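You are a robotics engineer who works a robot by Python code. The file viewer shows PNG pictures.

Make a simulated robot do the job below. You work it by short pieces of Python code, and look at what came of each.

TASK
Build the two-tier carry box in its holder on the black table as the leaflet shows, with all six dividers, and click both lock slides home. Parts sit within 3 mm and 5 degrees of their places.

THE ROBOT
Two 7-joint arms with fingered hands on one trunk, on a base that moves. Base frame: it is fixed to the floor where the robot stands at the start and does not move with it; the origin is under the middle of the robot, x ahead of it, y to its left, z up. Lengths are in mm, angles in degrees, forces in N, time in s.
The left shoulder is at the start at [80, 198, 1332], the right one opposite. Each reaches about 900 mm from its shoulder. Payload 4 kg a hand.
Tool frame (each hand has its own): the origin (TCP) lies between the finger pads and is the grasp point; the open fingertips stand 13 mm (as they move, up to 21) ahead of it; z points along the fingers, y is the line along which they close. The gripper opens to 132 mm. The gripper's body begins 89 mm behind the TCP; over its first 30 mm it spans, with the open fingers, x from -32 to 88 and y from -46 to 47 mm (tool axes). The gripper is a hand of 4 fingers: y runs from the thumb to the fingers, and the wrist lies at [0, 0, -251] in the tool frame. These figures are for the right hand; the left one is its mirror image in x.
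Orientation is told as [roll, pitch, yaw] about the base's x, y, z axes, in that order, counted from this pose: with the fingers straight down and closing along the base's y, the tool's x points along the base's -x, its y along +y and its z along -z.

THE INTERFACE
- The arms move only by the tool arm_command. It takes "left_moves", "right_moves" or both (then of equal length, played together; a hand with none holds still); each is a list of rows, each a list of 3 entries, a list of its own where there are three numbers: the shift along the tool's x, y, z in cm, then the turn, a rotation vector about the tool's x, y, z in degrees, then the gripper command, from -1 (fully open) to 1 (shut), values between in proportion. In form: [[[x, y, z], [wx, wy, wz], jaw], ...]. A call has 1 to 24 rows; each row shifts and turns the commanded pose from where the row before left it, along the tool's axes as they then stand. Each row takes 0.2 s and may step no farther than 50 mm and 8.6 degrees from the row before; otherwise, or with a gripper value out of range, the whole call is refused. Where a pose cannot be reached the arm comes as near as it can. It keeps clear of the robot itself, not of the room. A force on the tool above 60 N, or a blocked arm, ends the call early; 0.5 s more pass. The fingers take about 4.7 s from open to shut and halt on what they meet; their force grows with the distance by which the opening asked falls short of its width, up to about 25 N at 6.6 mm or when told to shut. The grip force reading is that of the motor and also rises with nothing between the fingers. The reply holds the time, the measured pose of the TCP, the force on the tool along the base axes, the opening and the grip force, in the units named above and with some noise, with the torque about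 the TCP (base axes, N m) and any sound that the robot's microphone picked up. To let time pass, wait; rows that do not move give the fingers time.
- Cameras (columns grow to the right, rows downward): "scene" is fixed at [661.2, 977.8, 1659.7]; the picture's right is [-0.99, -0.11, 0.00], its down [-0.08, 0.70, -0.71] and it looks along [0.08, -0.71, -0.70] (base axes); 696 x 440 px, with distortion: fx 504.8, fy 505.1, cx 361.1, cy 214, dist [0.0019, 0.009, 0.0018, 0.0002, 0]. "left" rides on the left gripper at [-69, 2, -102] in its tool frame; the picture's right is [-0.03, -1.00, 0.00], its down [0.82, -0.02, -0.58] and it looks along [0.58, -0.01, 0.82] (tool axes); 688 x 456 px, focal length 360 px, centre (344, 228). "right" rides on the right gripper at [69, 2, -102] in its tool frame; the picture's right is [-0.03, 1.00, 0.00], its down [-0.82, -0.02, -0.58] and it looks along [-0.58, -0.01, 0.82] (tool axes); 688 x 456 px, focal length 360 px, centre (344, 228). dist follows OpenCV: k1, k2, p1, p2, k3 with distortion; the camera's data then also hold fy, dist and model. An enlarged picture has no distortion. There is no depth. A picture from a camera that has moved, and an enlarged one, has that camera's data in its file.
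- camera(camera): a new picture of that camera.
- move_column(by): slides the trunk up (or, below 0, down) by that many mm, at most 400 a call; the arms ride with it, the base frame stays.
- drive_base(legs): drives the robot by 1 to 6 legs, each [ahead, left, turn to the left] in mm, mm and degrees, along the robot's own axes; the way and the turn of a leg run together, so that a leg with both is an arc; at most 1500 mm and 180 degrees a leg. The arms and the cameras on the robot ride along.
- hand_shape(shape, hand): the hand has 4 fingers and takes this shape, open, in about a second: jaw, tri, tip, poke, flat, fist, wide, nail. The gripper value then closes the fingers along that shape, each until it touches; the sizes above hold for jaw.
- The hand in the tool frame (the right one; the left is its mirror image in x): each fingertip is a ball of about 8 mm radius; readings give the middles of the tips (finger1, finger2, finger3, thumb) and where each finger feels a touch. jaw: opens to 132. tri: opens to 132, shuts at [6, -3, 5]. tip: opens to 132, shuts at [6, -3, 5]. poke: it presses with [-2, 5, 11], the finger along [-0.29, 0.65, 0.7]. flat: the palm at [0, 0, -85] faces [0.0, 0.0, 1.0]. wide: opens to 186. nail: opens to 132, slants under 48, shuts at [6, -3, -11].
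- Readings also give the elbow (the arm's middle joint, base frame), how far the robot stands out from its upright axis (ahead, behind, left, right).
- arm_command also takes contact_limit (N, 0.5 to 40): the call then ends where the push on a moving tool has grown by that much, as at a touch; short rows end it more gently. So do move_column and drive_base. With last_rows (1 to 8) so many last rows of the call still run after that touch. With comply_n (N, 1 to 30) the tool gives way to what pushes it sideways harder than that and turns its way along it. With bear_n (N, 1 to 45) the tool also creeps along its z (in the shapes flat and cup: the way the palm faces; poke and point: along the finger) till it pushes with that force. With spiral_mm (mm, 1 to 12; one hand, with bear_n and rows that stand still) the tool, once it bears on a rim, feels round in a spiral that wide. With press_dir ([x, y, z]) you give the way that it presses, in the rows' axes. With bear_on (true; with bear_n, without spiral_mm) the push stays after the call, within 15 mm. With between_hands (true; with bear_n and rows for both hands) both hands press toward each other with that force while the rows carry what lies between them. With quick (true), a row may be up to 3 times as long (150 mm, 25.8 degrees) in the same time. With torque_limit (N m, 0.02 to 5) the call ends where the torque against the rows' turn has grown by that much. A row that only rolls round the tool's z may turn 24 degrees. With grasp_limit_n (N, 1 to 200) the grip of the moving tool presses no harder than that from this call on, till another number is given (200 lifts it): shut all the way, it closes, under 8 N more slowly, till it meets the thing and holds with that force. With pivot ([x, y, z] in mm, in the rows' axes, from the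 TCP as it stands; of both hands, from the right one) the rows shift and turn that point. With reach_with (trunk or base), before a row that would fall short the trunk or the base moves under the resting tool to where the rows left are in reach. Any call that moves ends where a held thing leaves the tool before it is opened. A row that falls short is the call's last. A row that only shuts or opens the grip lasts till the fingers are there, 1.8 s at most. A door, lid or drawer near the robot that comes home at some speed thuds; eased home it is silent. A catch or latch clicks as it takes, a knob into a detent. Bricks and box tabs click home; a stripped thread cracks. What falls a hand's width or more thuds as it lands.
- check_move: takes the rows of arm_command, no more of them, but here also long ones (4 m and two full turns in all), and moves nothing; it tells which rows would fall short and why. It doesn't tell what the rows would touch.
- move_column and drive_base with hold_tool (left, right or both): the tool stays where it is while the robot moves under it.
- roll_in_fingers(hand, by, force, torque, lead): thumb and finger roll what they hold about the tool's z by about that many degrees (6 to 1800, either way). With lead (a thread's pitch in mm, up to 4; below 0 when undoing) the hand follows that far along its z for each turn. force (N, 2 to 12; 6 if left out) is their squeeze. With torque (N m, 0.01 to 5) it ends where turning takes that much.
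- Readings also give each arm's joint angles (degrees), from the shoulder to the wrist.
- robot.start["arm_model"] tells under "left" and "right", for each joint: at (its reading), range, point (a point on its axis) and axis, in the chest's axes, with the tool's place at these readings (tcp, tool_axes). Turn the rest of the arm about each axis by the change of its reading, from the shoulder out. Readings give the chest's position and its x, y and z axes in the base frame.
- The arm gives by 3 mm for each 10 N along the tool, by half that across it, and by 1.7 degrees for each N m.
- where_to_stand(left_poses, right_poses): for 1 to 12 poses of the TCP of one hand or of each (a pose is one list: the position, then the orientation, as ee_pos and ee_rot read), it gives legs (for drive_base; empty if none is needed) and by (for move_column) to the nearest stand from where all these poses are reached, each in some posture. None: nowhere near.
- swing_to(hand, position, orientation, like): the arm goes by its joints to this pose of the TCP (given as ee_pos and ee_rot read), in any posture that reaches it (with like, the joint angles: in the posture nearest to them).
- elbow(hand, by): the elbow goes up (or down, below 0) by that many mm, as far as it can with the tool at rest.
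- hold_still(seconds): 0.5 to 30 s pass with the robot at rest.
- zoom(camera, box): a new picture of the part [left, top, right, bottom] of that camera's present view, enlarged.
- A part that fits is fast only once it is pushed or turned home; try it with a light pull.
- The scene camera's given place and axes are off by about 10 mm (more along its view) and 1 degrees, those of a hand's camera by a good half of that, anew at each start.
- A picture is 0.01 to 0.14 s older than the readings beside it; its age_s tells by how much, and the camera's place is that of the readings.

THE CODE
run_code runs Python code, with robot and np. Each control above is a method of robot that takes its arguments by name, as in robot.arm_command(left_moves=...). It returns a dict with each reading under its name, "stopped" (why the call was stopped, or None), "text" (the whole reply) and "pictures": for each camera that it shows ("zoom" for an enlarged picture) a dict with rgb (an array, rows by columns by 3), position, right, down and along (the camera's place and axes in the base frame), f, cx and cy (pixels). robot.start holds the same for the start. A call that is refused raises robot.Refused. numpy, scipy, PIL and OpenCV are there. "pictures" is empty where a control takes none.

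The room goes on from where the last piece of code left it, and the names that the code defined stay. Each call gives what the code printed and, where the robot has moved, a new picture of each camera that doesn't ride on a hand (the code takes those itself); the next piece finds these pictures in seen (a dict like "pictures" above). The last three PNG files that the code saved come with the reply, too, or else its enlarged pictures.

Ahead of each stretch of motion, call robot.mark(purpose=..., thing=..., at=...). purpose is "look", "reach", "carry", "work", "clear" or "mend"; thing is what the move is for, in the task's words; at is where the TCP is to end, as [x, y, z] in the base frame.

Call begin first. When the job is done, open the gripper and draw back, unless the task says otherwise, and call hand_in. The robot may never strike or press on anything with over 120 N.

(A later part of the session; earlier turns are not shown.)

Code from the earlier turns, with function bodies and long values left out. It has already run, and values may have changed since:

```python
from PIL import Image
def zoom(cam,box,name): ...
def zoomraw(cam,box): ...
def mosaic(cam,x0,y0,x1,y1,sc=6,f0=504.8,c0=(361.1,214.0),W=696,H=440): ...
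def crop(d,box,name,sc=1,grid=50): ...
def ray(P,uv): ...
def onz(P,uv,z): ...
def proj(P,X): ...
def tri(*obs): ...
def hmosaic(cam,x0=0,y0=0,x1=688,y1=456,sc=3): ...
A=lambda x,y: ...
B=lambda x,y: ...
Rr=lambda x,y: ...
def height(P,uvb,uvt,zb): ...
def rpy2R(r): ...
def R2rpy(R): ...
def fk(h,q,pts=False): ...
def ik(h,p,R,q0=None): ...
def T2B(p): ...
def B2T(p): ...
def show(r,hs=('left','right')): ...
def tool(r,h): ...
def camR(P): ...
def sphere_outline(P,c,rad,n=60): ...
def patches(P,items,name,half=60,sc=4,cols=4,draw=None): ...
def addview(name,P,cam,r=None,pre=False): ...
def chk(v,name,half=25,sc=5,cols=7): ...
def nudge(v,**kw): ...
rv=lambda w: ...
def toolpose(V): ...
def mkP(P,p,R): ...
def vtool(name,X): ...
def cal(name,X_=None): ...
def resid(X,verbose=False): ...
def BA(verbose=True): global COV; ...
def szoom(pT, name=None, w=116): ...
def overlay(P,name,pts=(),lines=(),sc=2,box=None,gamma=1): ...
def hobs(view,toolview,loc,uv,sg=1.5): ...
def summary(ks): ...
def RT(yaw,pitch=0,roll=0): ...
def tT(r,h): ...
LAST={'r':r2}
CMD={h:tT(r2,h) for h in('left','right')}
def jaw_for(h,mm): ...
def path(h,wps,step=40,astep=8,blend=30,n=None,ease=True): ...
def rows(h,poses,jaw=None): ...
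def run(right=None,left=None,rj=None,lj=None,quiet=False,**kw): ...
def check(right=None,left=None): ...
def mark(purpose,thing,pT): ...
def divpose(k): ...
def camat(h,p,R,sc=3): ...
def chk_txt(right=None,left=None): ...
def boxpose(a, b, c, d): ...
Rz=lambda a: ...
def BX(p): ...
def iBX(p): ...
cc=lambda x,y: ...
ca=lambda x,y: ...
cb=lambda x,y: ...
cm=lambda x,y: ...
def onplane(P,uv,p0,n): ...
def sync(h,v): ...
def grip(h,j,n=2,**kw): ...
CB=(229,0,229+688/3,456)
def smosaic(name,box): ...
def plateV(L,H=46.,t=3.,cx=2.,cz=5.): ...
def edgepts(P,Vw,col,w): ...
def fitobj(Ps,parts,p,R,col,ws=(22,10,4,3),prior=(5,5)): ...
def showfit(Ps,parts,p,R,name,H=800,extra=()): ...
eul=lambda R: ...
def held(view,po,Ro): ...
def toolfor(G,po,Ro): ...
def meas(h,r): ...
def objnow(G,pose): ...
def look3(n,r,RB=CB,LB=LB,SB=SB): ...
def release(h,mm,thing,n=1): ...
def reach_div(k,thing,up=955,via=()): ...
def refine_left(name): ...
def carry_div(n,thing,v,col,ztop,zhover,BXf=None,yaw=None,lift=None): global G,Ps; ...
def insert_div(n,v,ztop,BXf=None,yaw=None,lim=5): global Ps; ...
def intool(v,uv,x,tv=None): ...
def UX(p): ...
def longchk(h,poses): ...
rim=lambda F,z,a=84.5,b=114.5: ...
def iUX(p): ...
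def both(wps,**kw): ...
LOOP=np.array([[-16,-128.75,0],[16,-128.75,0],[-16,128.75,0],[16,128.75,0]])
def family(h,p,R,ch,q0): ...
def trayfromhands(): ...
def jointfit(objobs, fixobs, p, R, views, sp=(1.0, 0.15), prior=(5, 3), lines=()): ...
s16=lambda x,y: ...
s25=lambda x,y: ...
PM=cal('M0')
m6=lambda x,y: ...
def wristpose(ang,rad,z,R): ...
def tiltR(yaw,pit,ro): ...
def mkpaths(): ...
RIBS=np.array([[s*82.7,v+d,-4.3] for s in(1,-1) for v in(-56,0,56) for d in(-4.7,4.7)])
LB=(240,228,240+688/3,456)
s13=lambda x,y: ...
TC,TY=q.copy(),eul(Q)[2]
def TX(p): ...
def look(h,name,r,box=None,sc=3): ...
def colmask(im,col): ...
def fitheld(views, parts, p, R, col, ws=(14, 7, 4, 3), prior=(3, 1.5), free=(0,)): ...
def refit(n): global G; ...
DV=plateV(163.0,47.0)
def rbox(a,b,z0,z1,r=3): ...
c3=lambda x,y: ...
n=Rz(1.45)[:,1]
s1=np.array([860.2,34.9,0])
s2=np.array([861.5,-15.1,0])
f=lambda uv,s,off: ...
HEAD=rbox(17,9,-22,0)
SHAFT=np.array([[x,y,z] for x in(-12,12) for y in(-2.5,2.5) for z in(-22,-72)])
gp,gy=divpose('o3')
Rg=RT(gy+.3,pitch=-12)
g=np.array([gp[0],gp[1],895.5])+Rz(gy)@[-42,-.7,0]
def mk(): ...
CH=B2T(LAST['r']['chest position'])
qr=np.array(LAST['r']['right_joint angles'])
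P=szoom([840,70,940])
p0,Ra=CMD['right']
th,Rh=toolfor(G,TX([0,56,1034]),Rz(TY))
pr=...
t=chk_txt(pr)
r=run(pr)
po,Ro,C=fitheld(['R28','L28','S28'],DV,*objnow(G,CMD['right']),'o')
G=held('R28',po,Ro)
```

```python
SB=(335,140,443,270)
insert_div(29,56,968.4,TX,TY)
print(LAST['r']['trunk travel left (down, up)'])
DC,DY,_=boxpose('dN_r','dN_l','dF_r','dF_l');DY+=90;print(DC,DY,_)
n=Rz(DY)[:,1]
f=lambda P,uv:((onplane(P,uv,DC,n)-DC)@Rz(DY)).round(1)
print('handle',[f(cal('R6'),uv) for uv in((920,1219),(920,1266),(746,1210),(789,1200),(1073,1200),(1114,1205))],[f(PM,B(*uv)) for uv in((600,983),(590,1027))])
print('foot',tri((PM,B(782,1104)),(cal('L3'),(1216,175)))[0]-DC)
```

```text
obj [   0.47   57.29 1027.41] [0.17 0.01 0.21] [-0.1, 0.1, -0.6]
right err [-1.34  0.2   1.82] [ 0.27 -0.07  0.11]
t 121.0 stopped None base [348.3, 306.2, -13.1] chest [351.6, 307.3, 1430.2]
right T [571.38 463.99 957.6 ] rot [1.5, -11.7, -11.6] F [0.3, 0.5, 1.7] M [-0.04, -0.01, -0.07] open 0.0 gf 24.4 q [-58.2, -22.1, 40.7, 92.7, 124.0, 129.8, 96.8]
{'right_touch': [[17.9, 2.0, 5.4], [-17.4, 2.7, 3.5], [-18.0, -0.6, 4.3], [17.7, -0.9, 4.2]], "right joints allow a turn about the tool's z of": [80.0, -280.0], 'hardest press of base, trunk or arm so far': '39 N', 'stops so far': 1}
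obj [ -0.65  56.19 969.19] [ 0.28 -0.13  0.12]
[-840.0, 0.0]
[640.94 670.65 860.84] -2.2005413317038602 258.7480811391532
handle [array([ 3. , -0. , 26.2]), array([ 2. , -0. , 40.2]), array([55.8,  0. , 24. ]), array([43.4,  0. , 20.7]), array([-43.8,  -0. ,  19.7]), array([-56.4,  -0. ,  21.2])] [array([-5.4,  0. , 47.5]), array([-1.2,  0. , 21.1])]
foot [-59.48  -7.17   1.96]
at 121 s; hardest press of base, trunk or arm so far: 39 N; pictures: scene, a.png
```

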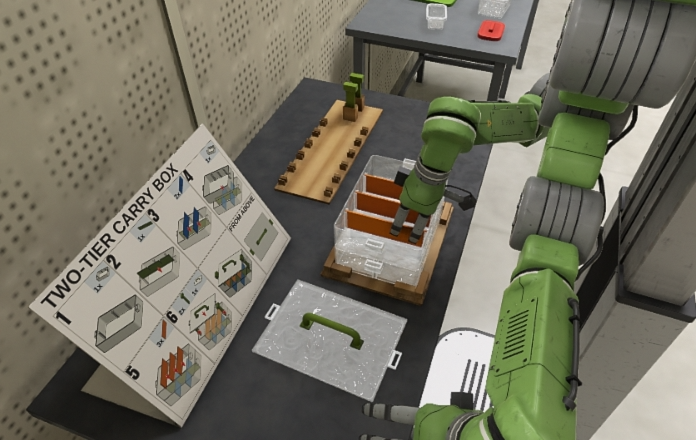

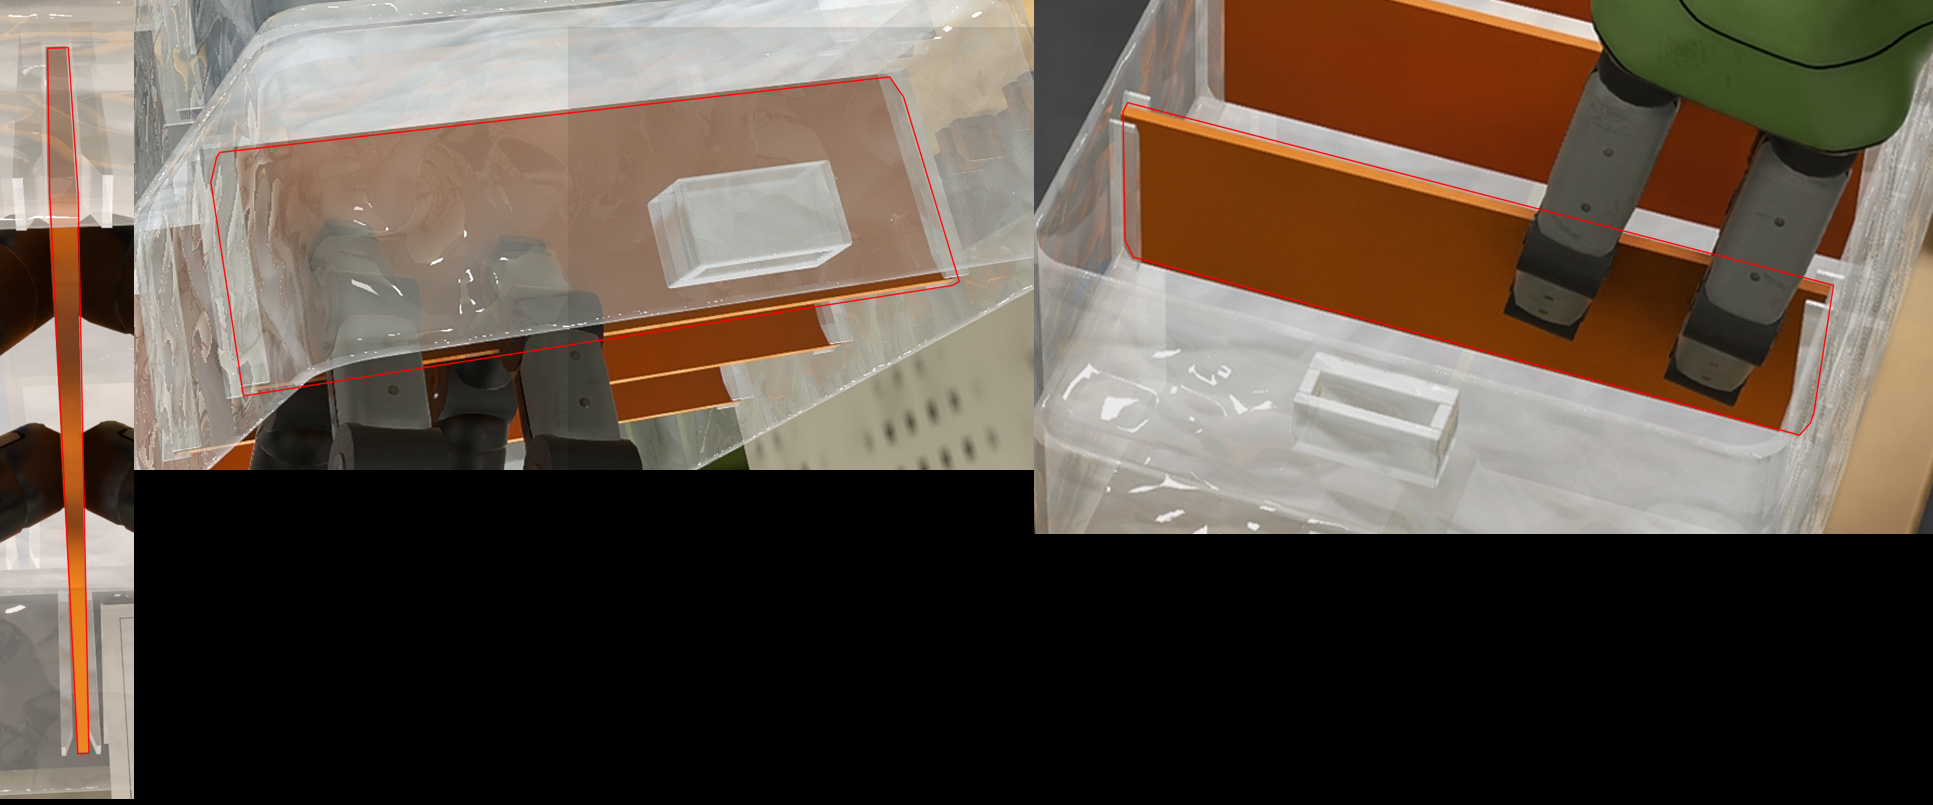

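```python
Rg=RT(DY+.3);g=np.array([DC[0],DC[1],897.5])-Rz(DY)[:,1]*.5
def mk():
    p0,Ra=CMD['right']
    return path('right',[(np.r_[p0[:2],1014],Ra),(np.array([622,600,1008.]),RT(DY,pitch=-3)),(g+[0,0,70],Rg),(g+[0,0,32],Rg)],step=36,blend=25)
pr=mk();t=chk_txt(pr+[(g,Rg),(g+[0,0,140],Rg),(TX([10,130,1044]),RT(45)),(TX([0,0,1042]),RT(TY+90)),(TX([0,0,1017]),RT(TY+90))]);print(t);assert t==['every row is in reach']
r=release('right',17,'third orange divider');assert r['right_opening']>12
mark('reach','lid handle',g)
pr=mk();r=run(pr,rj=[jaw_for('right',17)]*2+[jaw_for('right',30)]*(len(pr)-2));assert not r['stopped']
P=look('right','R30',r);sync('right','R30')
def DX(p): return np.array(p,float)@Rz(DY).T+DC
LIDC=np.array([[114.7,84.7,0],[114.7,-84.7,0],[-114.7,-84.7,0],[-114.7,84.7,0]]);LIDL=np.array([[129.3,16,0],[129.3,-16,0],[-129.3,-16,0],[-129.3,16,0]])
overlay(P,'a.png',pts=proj(P,DX(np.vstack([LIDC[:2],LIDL[:2]]))),lines=[proj(P,DX([[-35,0,33.5],[35,0,33.5]]))],sc=.8)
P=smosaic('S30',(330,140,462,290));overlay(P,'b.png',pts=proj(P,TX(np.vstack([LOOP,RIBS])+[0,0,TC[2]])),sc=1.6)
```

```text
['every row is in reach']
open 18.5 [-0.2, -0.7, 0.2] None
right err [ 2.68 -1.76 -1.5 ] [-0.39  0.21 -0.5 ]
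t 124.7 stopped None base [348.3, 306.2, -13.1] chest [354.4, 308.6, 1430.9]
right T [643.6  668.39 928.  ] rot [-0.4, 0.2, -15.7] F [-0.9, 0.4, -0.3] M [0.0, 0.02, 0.02] open 30.9 gf 0.1 q [-59.1, 42.5, 6.3, 39.8, 145.4, 108.1, 116.9]
{"right joints allow a turn about the tool's z of": [50.0, -290.0], 'hardest press of base, trunk or arm so far': '39 N', 'stops so far': 1}
at 125 s; hardest press of base, trunk or arm so far: 39 N; pictures: scene, a.png, b.png
```

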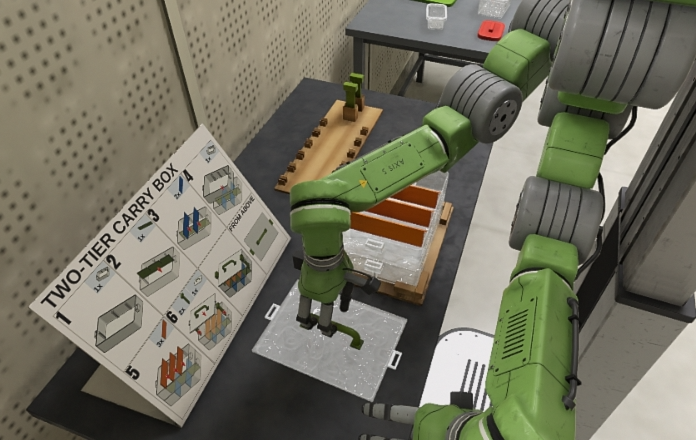

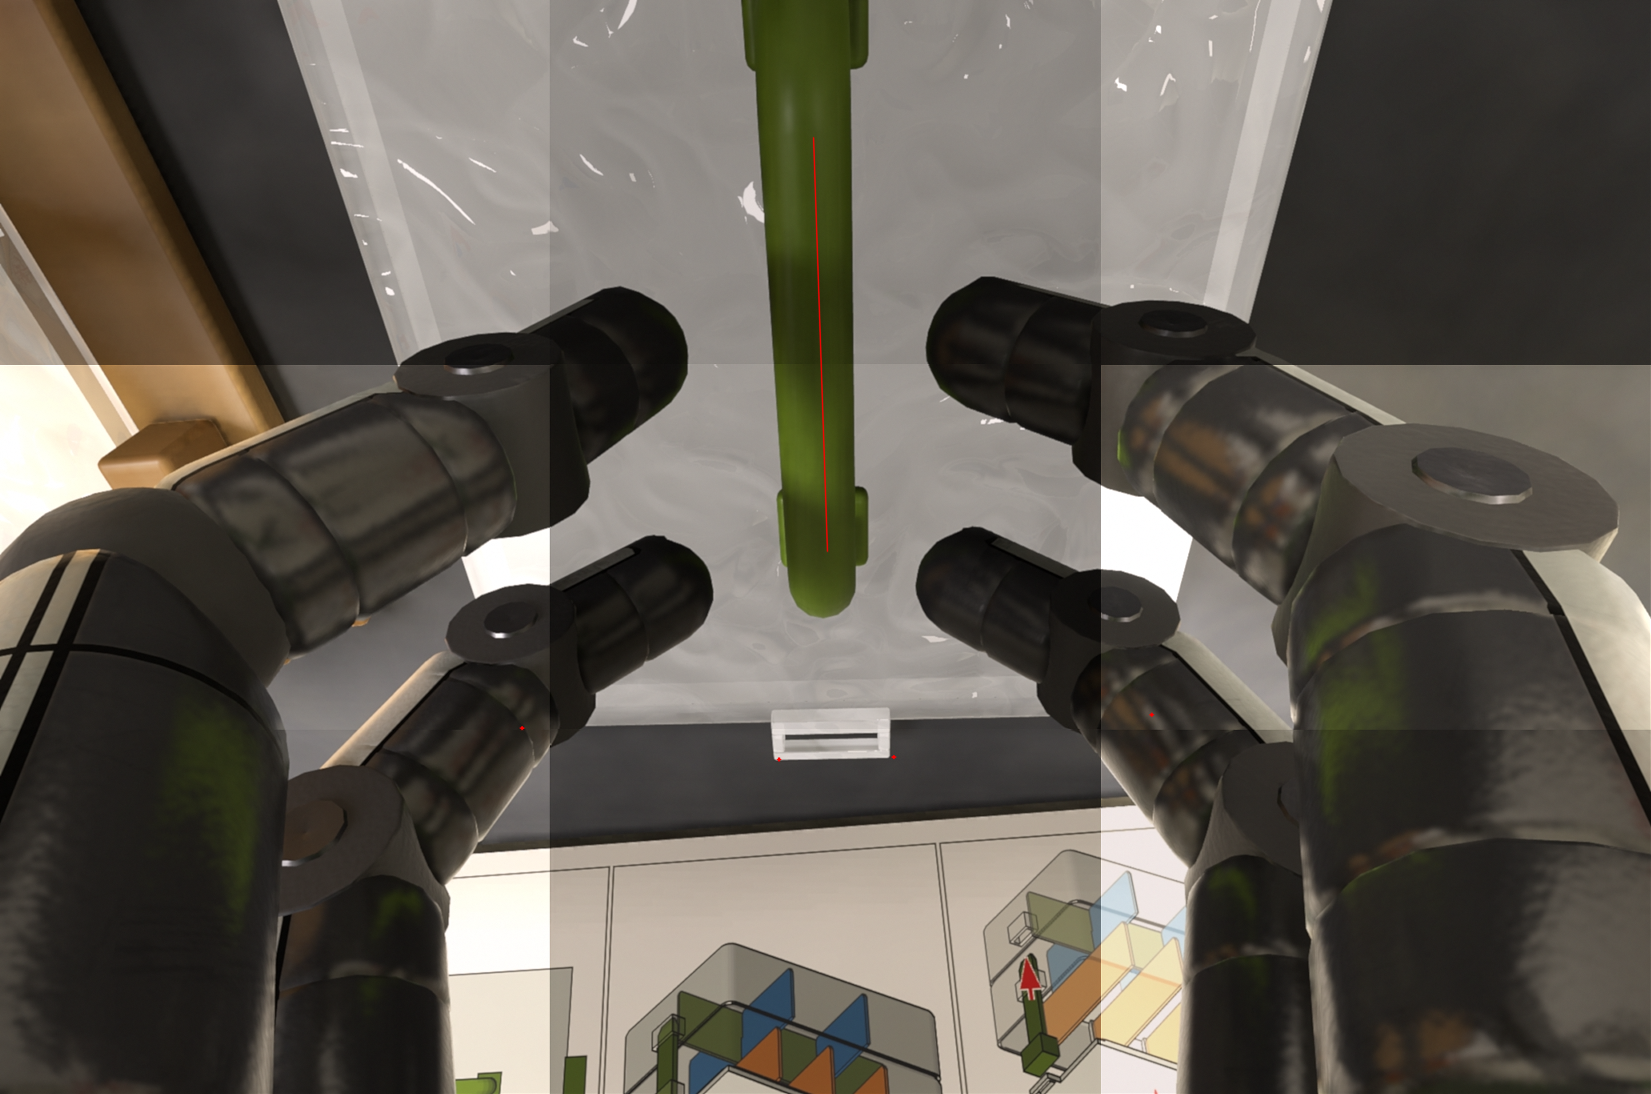

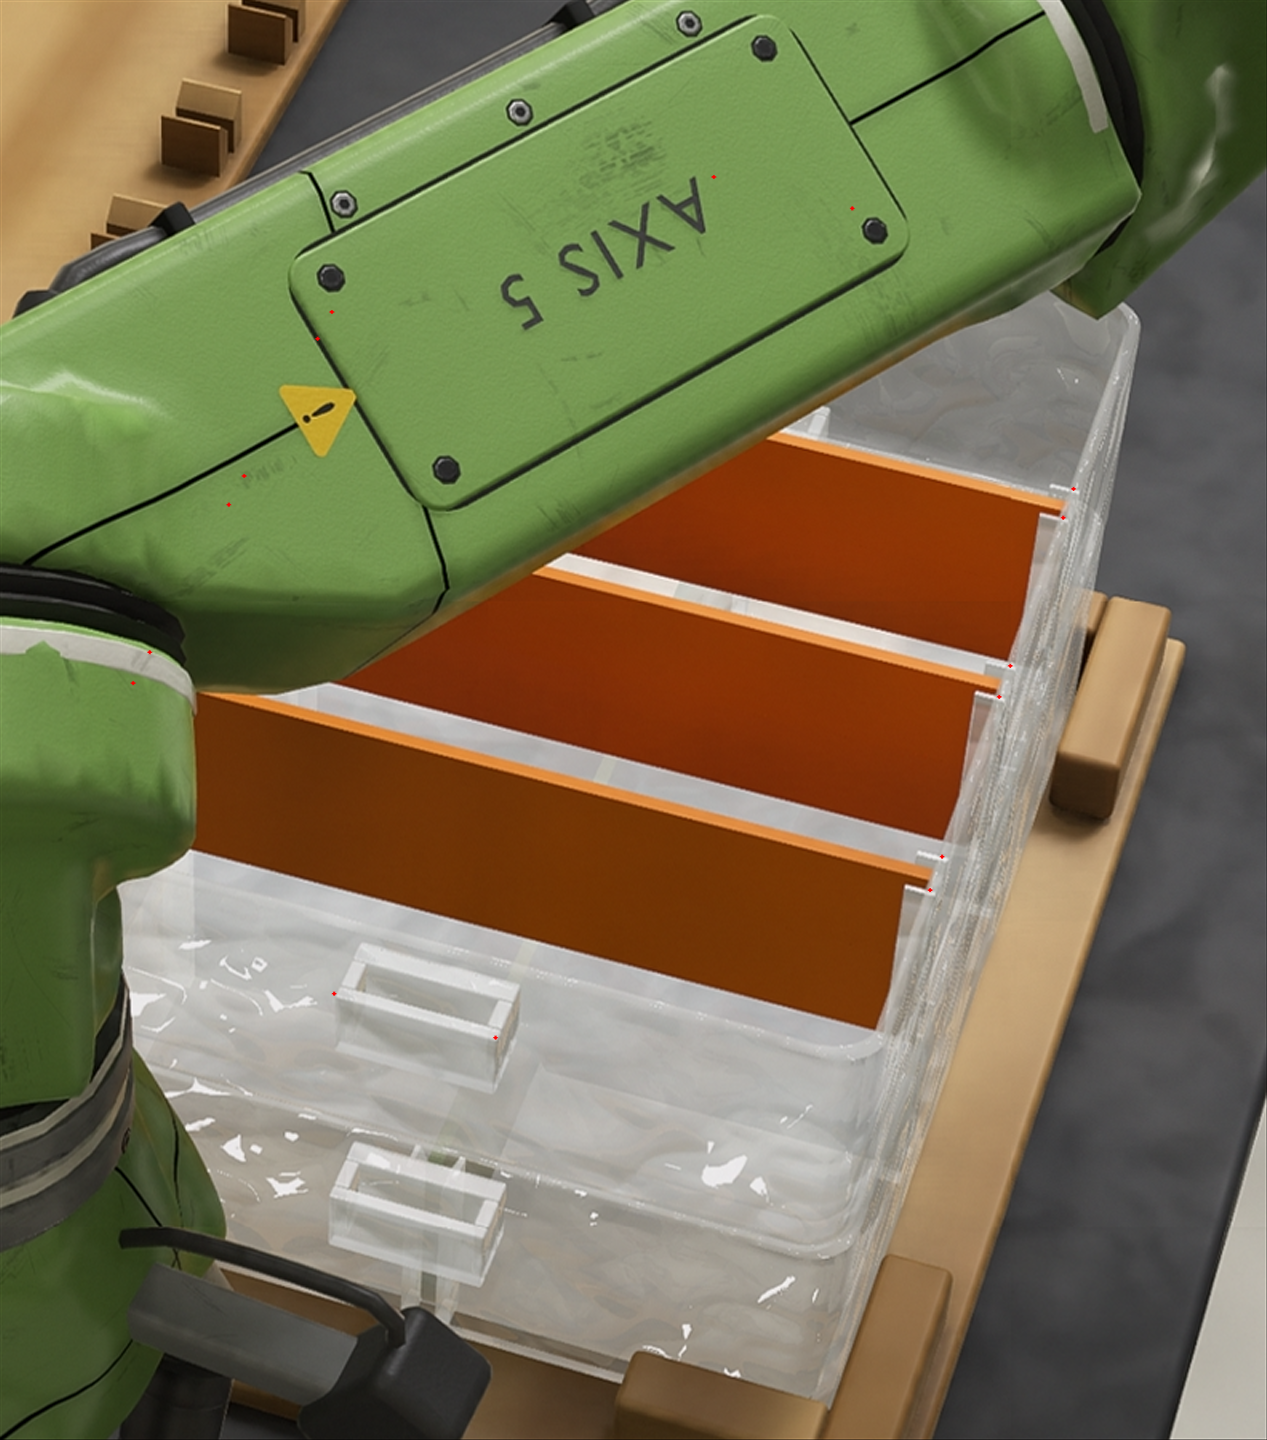

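```python
g=np.array([DC[0],DC[1],896.8])-Rz(DY)[:,1]*1.7
r=run(path('right',[(g,Rg)],n=4));CMD['right']=meas('right',r);print(CMD['right'][0]-g)
assert not r['stopped'] and abs((CMD['right'][0]-g)[2])<2.0
r=grip('right',1,n=1,grasp_limit_n=18);print(r['right_fingertips'])
P=look('right','R31',r,CB);sync('right','R31');i0=overlay(P,None,sc=1)
P=szoom(DC+[0,0,20]);overlay(P,'b.png',sc=2);Image.fromarray(i0).save('a.png')
```

```text
right err [-2.03  1.29  0.8 ] [ 0.1 -0.   0.1]
t 126.4 stopped None base [348.3, 306.2, -13.1] chest [354.5, 308.9, 1430.9]
right T [638.85 670.24 897.6 ] rot [0.1, 0.0, -15.1] F [0.0, -0.3, -0.2] M [0.02, 0.01, 0.0] open 30.9 gf 0.1 q [-59.4, 44.9, 1.7, 36.6, 149.4, 99.7, 120.6]
{"right joints allow a turn about the tool's z of": [50.0, -300.0], 'hardest press of base, trunk or arm so far': '39 N', 'stops so far': 1}
[-1.95  1.26  1.03]
right err [ 1.49  0.82 -0.93] [-0.05 -0.01  0.02]
t 128.3 stopped None base [348.3, 306.2, -13.1] chest [354.6, 308.9, 1430.9]
right T [640.41 671.02 896.9 ] rot [0.1, 0.0, -15.1] F [0.3, 0.1, 0.6] M [0.05, 0.0, -0.04] open 11.4 gf 18.3 q [-59.4, 45.0, 1.5, 36.4, 149.5, 99.5, 120.7]
{'left_mean force': [0.0, 0.03, 0.0], 'right_mean force': [0.07, -0.09, 0.11], 'right_touch': [[17.4, 4.5, 4.1], [-17.1, 6.1, 3.8], [-18.1, -7.2, 4.8], [18.1, -6.7, 3.6]], "right joints allow a turn about the tool's z of": [50.0, -300.0], 'hardest press of base, trunk or arm so far': '39 N', 'stops so far': 1}
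[[18.1, 10.5, 4.5], [-17.9, 11.5, 4.6], [-18.0, -11.8, 4.4], [18.0, -12.0, 4.2]]
at 128 s; hardest press of base, trunk or arm so far: 39 N; pictures: scene, b.png, a.png
```

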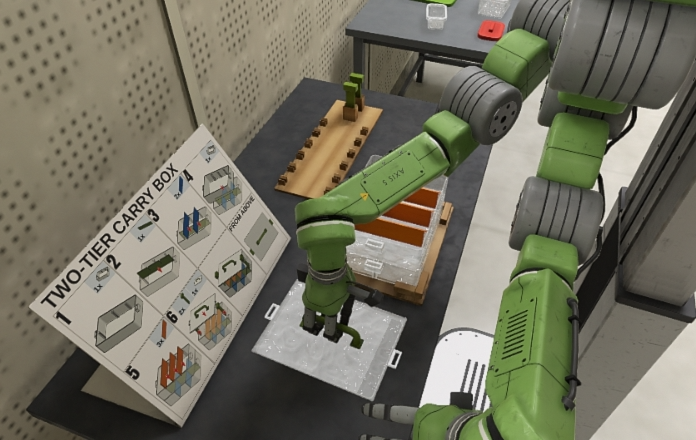

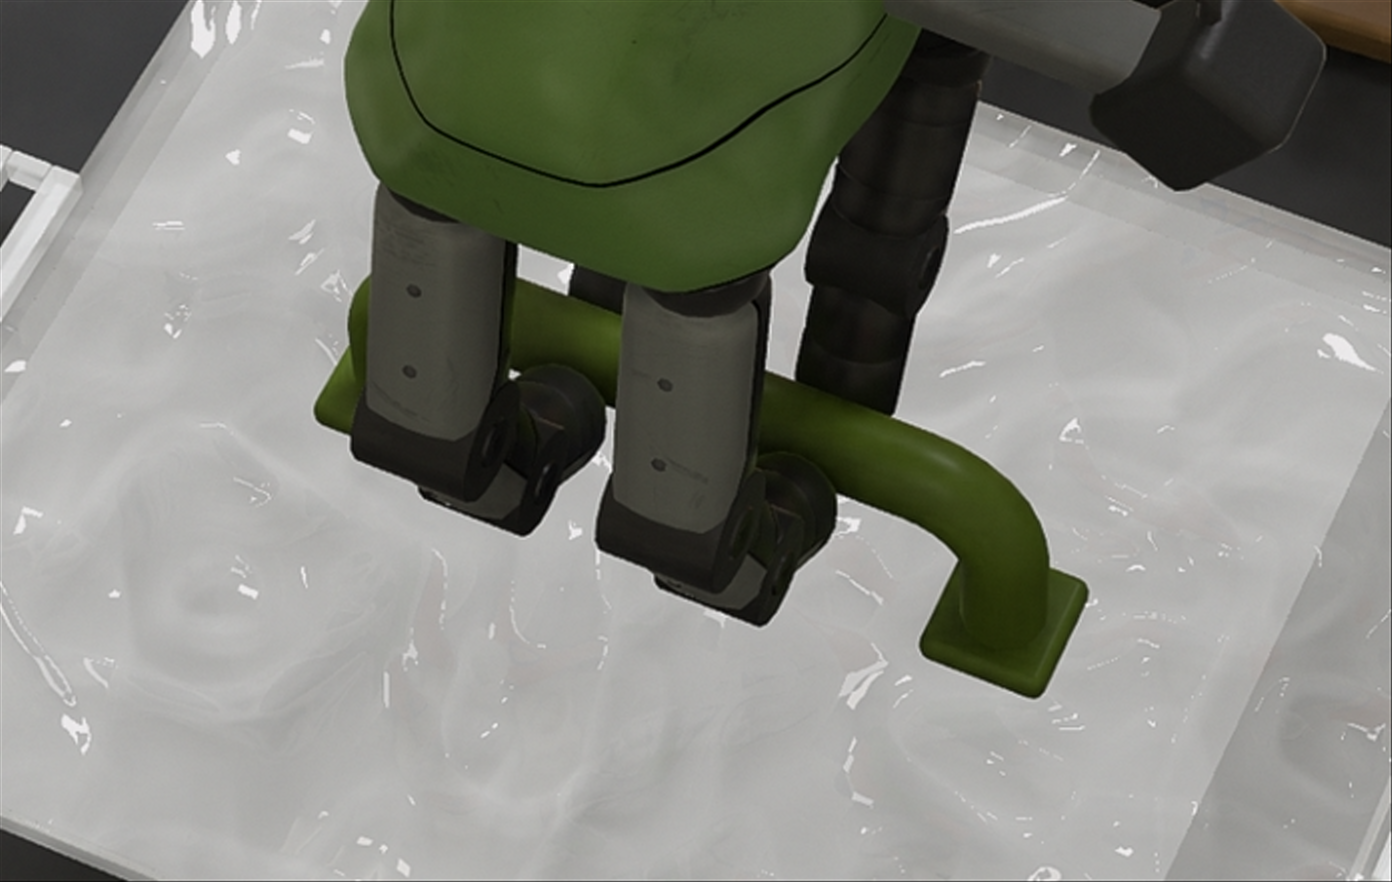

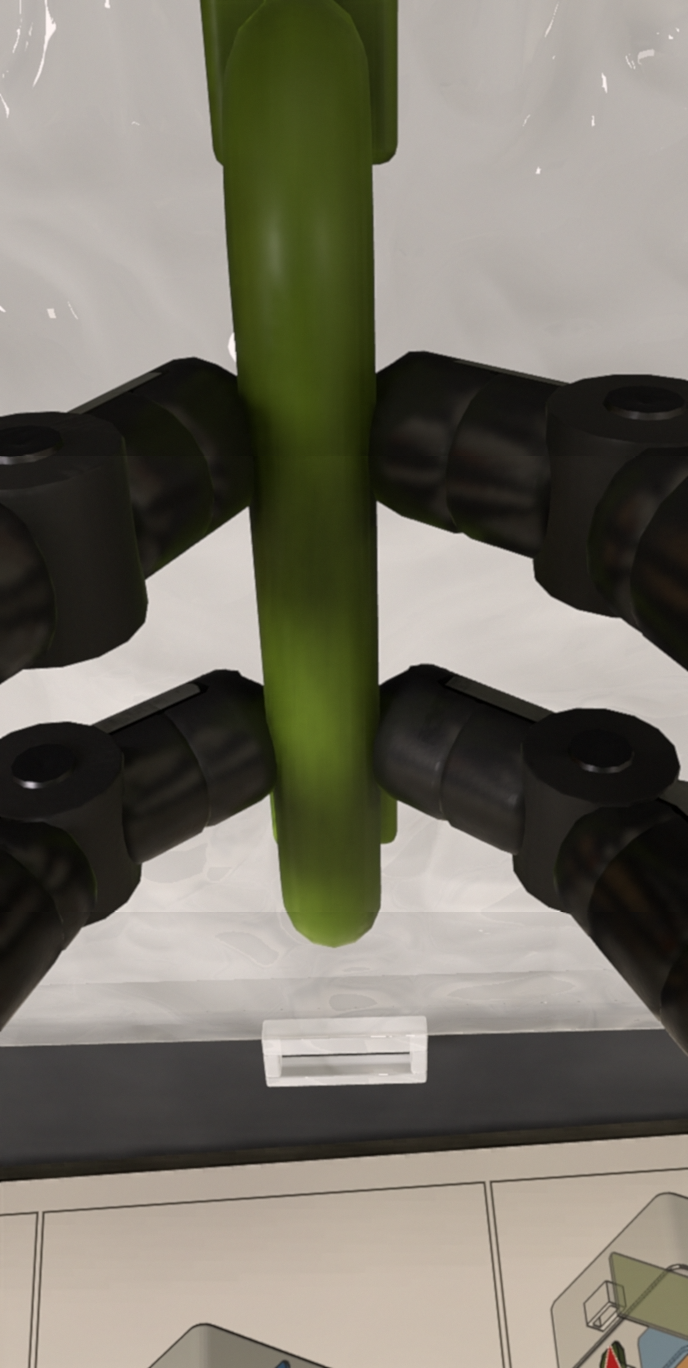

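```python
p0,Ra=CMD['right'];G=(Ra.T@(DC-p0),Ra.T@Rz(DY))
mark('carry','lid',TX([0,0,1017]))
r=run(path('right',[(p0+[0,0,143],Ra)],step=22))
P=look('right','R32',r,CB);sync('right','R32');po,Ro=objnow(G,CMD['right']);LID=np.vstack([LIDC,LIDL])
overlay(P,'a.png',pts=proj(P,LIDL[:2]@Ro.T+po),sc=.8)
P=smosaic('S32',(225,255,430,420));overlay(P,'b.png',pts=proj(P,LID@Ro.T+po),sc=1.3)
P=look('left','L32',r,sc=2);overlay(P,'c.png',pts=proj(P,LID@Ro.T+po),sc=1)
```

```text
right err [-0.64 -3.55  0.63] [ 0.09 -0.02  0.01]
t 130.3 stopped None base [348.3, 306.2, -13.1] chest [354.6, 308.9, 1430.9]
right T [ 639.44  667.3  1040.5 ] rot [0.2, 0.0, -15.1] F [0.4, -0.1, 0.0] M [-0.01, 0.01, 0.04] open 11.4 gf 17.6 q [-59.2, 34.9, 24.3, 47.9, 129.0, 136.1, 100.0]
{'right_touch': [[18.1, 5.0, 4.4], [-18.4, 6.2, 3.4], [-18.2, -7.2, 3.7], [17.7, -7.2, 3.9]], "right joints allow a turn about the tool's z of": [70.0, -280.0], 'hardest press of base, trunk or arm so far': '39 N', 'stops so far': 1}
at 130 s; hardest press of base, trunk or arm so far: 39 N; pictures: scene, a.png, b.png, c.png
```

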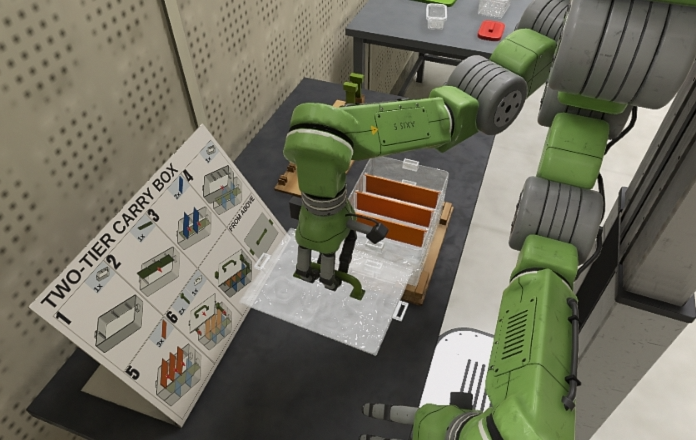

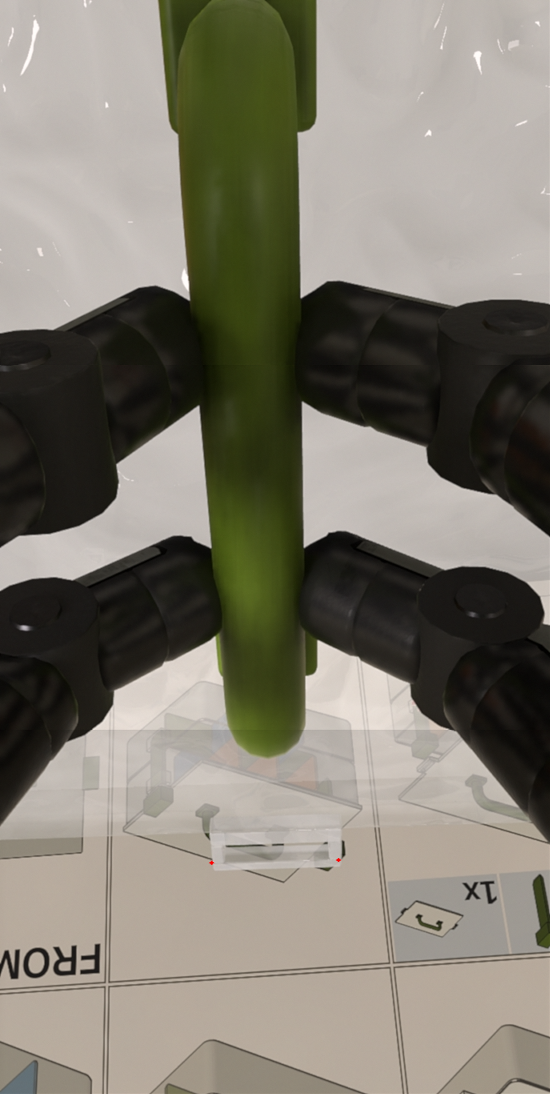

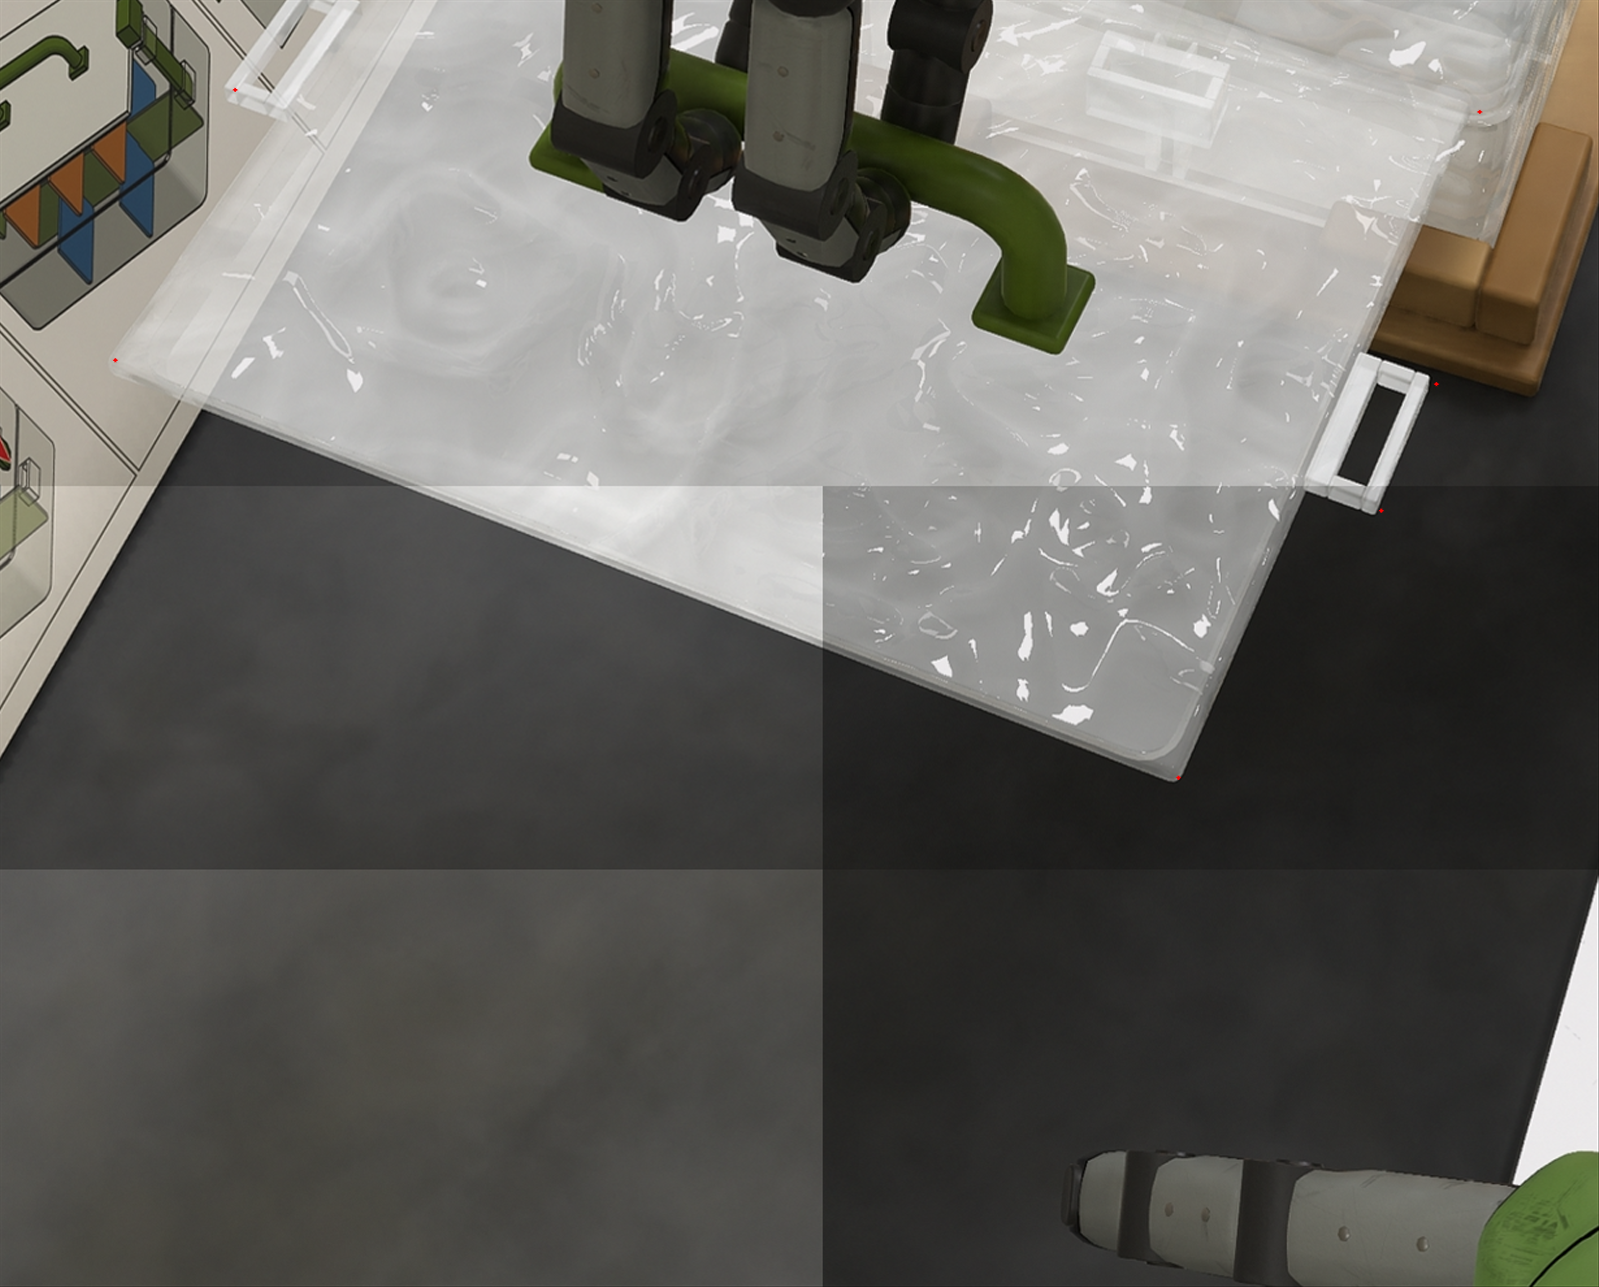

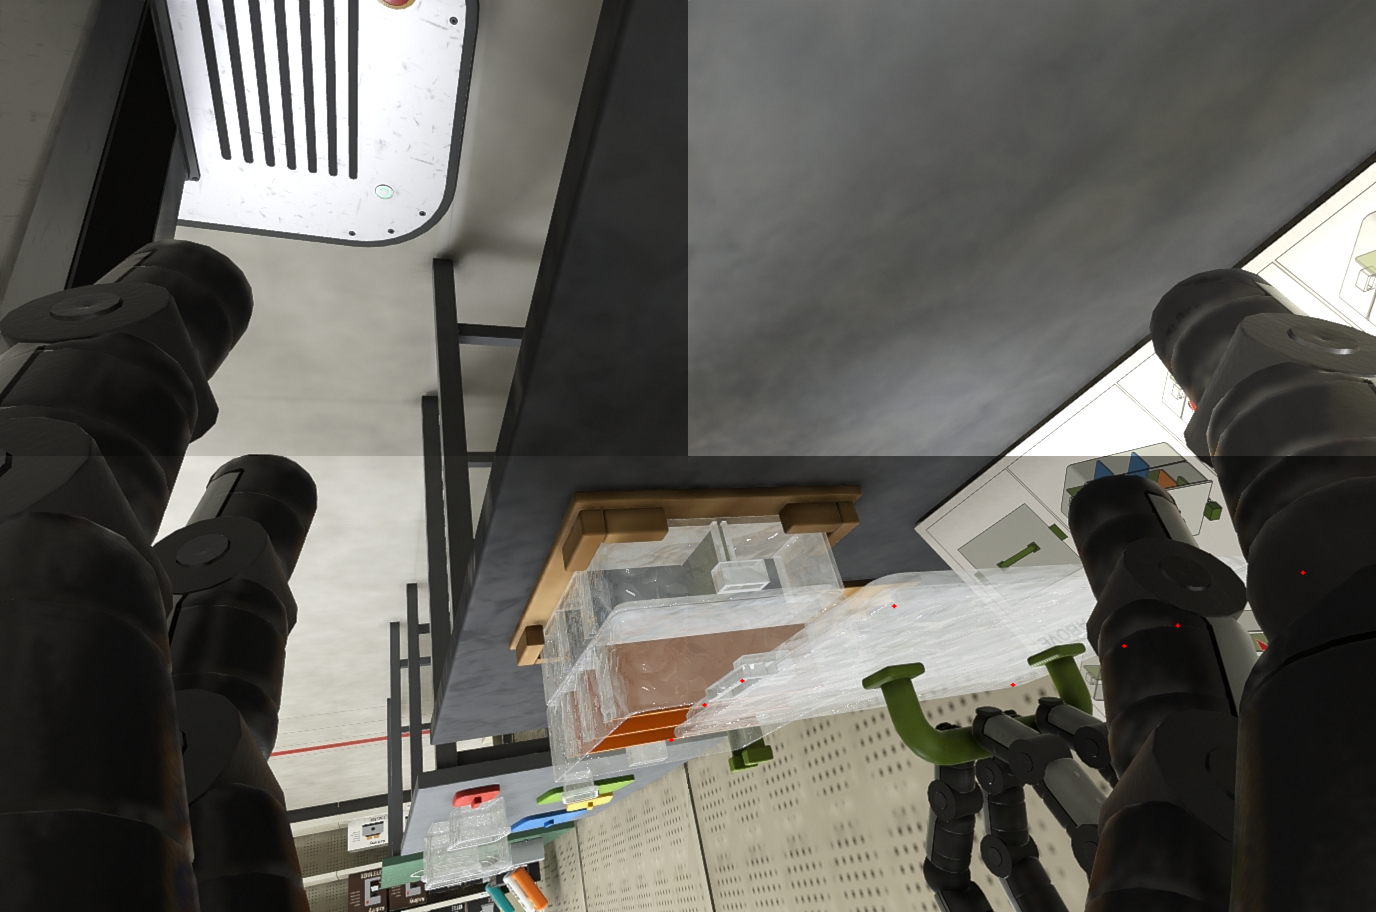

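```python
th,Rh=toolfor(G,TX([0,-1,998]),Rz(TY+90))
pr=path('right',[(th+[1,14,7],Rh),(th,Rh)],step=26,astep=6.5,blend=10)
t=chk_txt(pr);assert t==['every row is in reach'],t
r=run(pr)
Ps=look3(33,r,RB=(0,0,688,456),LB=LB,SB=(320,135,462,290));Ps[1]=refine_left('L33');sync('right','R33');po,Ro=objnow(G,CMD['right'])
UL=TX(LOOP+[0,0,TC[2]])
for P,nm,sc in zip(Ps,'abc',(.9,1.3,1.8)): overlay(P,nm+'.png',pts=proj(P,np.vstack([LID@Ro.T+po,UL])),sc=sc)
```

```text
right err [ 0.89  2.3  -1.53] [-0.09  0.39  0.18]
t 134.8 stopped None base [348.3, 306.2, -13.1] chest [353.3, 307.4, 1432.7]
right T [ 616.39  410.1  1032.5 ] rot [0.5, 0.1, 78.8] F [-0.2, 0.1, -0.5] M [0.01, 0.02, -0.03] open 11.4 gf 18.2 q [-40.5, -35.3, 83.2, 62.8, 123.3, 143.9, -18.5]
{'right_touch': [[17.5, 5.0, 3.2], [-18.3, 5.8, 3.7], [-18.4, -6.5, 4.4], [18.6, -8.6, 3.6]], "right joints allow a turn about the tool's z of": [200.0, -160.0], 'hardest press of base, trunk or arm so far': '39 N', 'stops so far': 1}
left refined 10 [ 0.77 -0.21  1.01  0.06 -0.08  0.04] res 0.20
at 135 s; hardest press of base, trunk or arm so far: 39 N; pictures: scene, a.png, b.png, c.png
```

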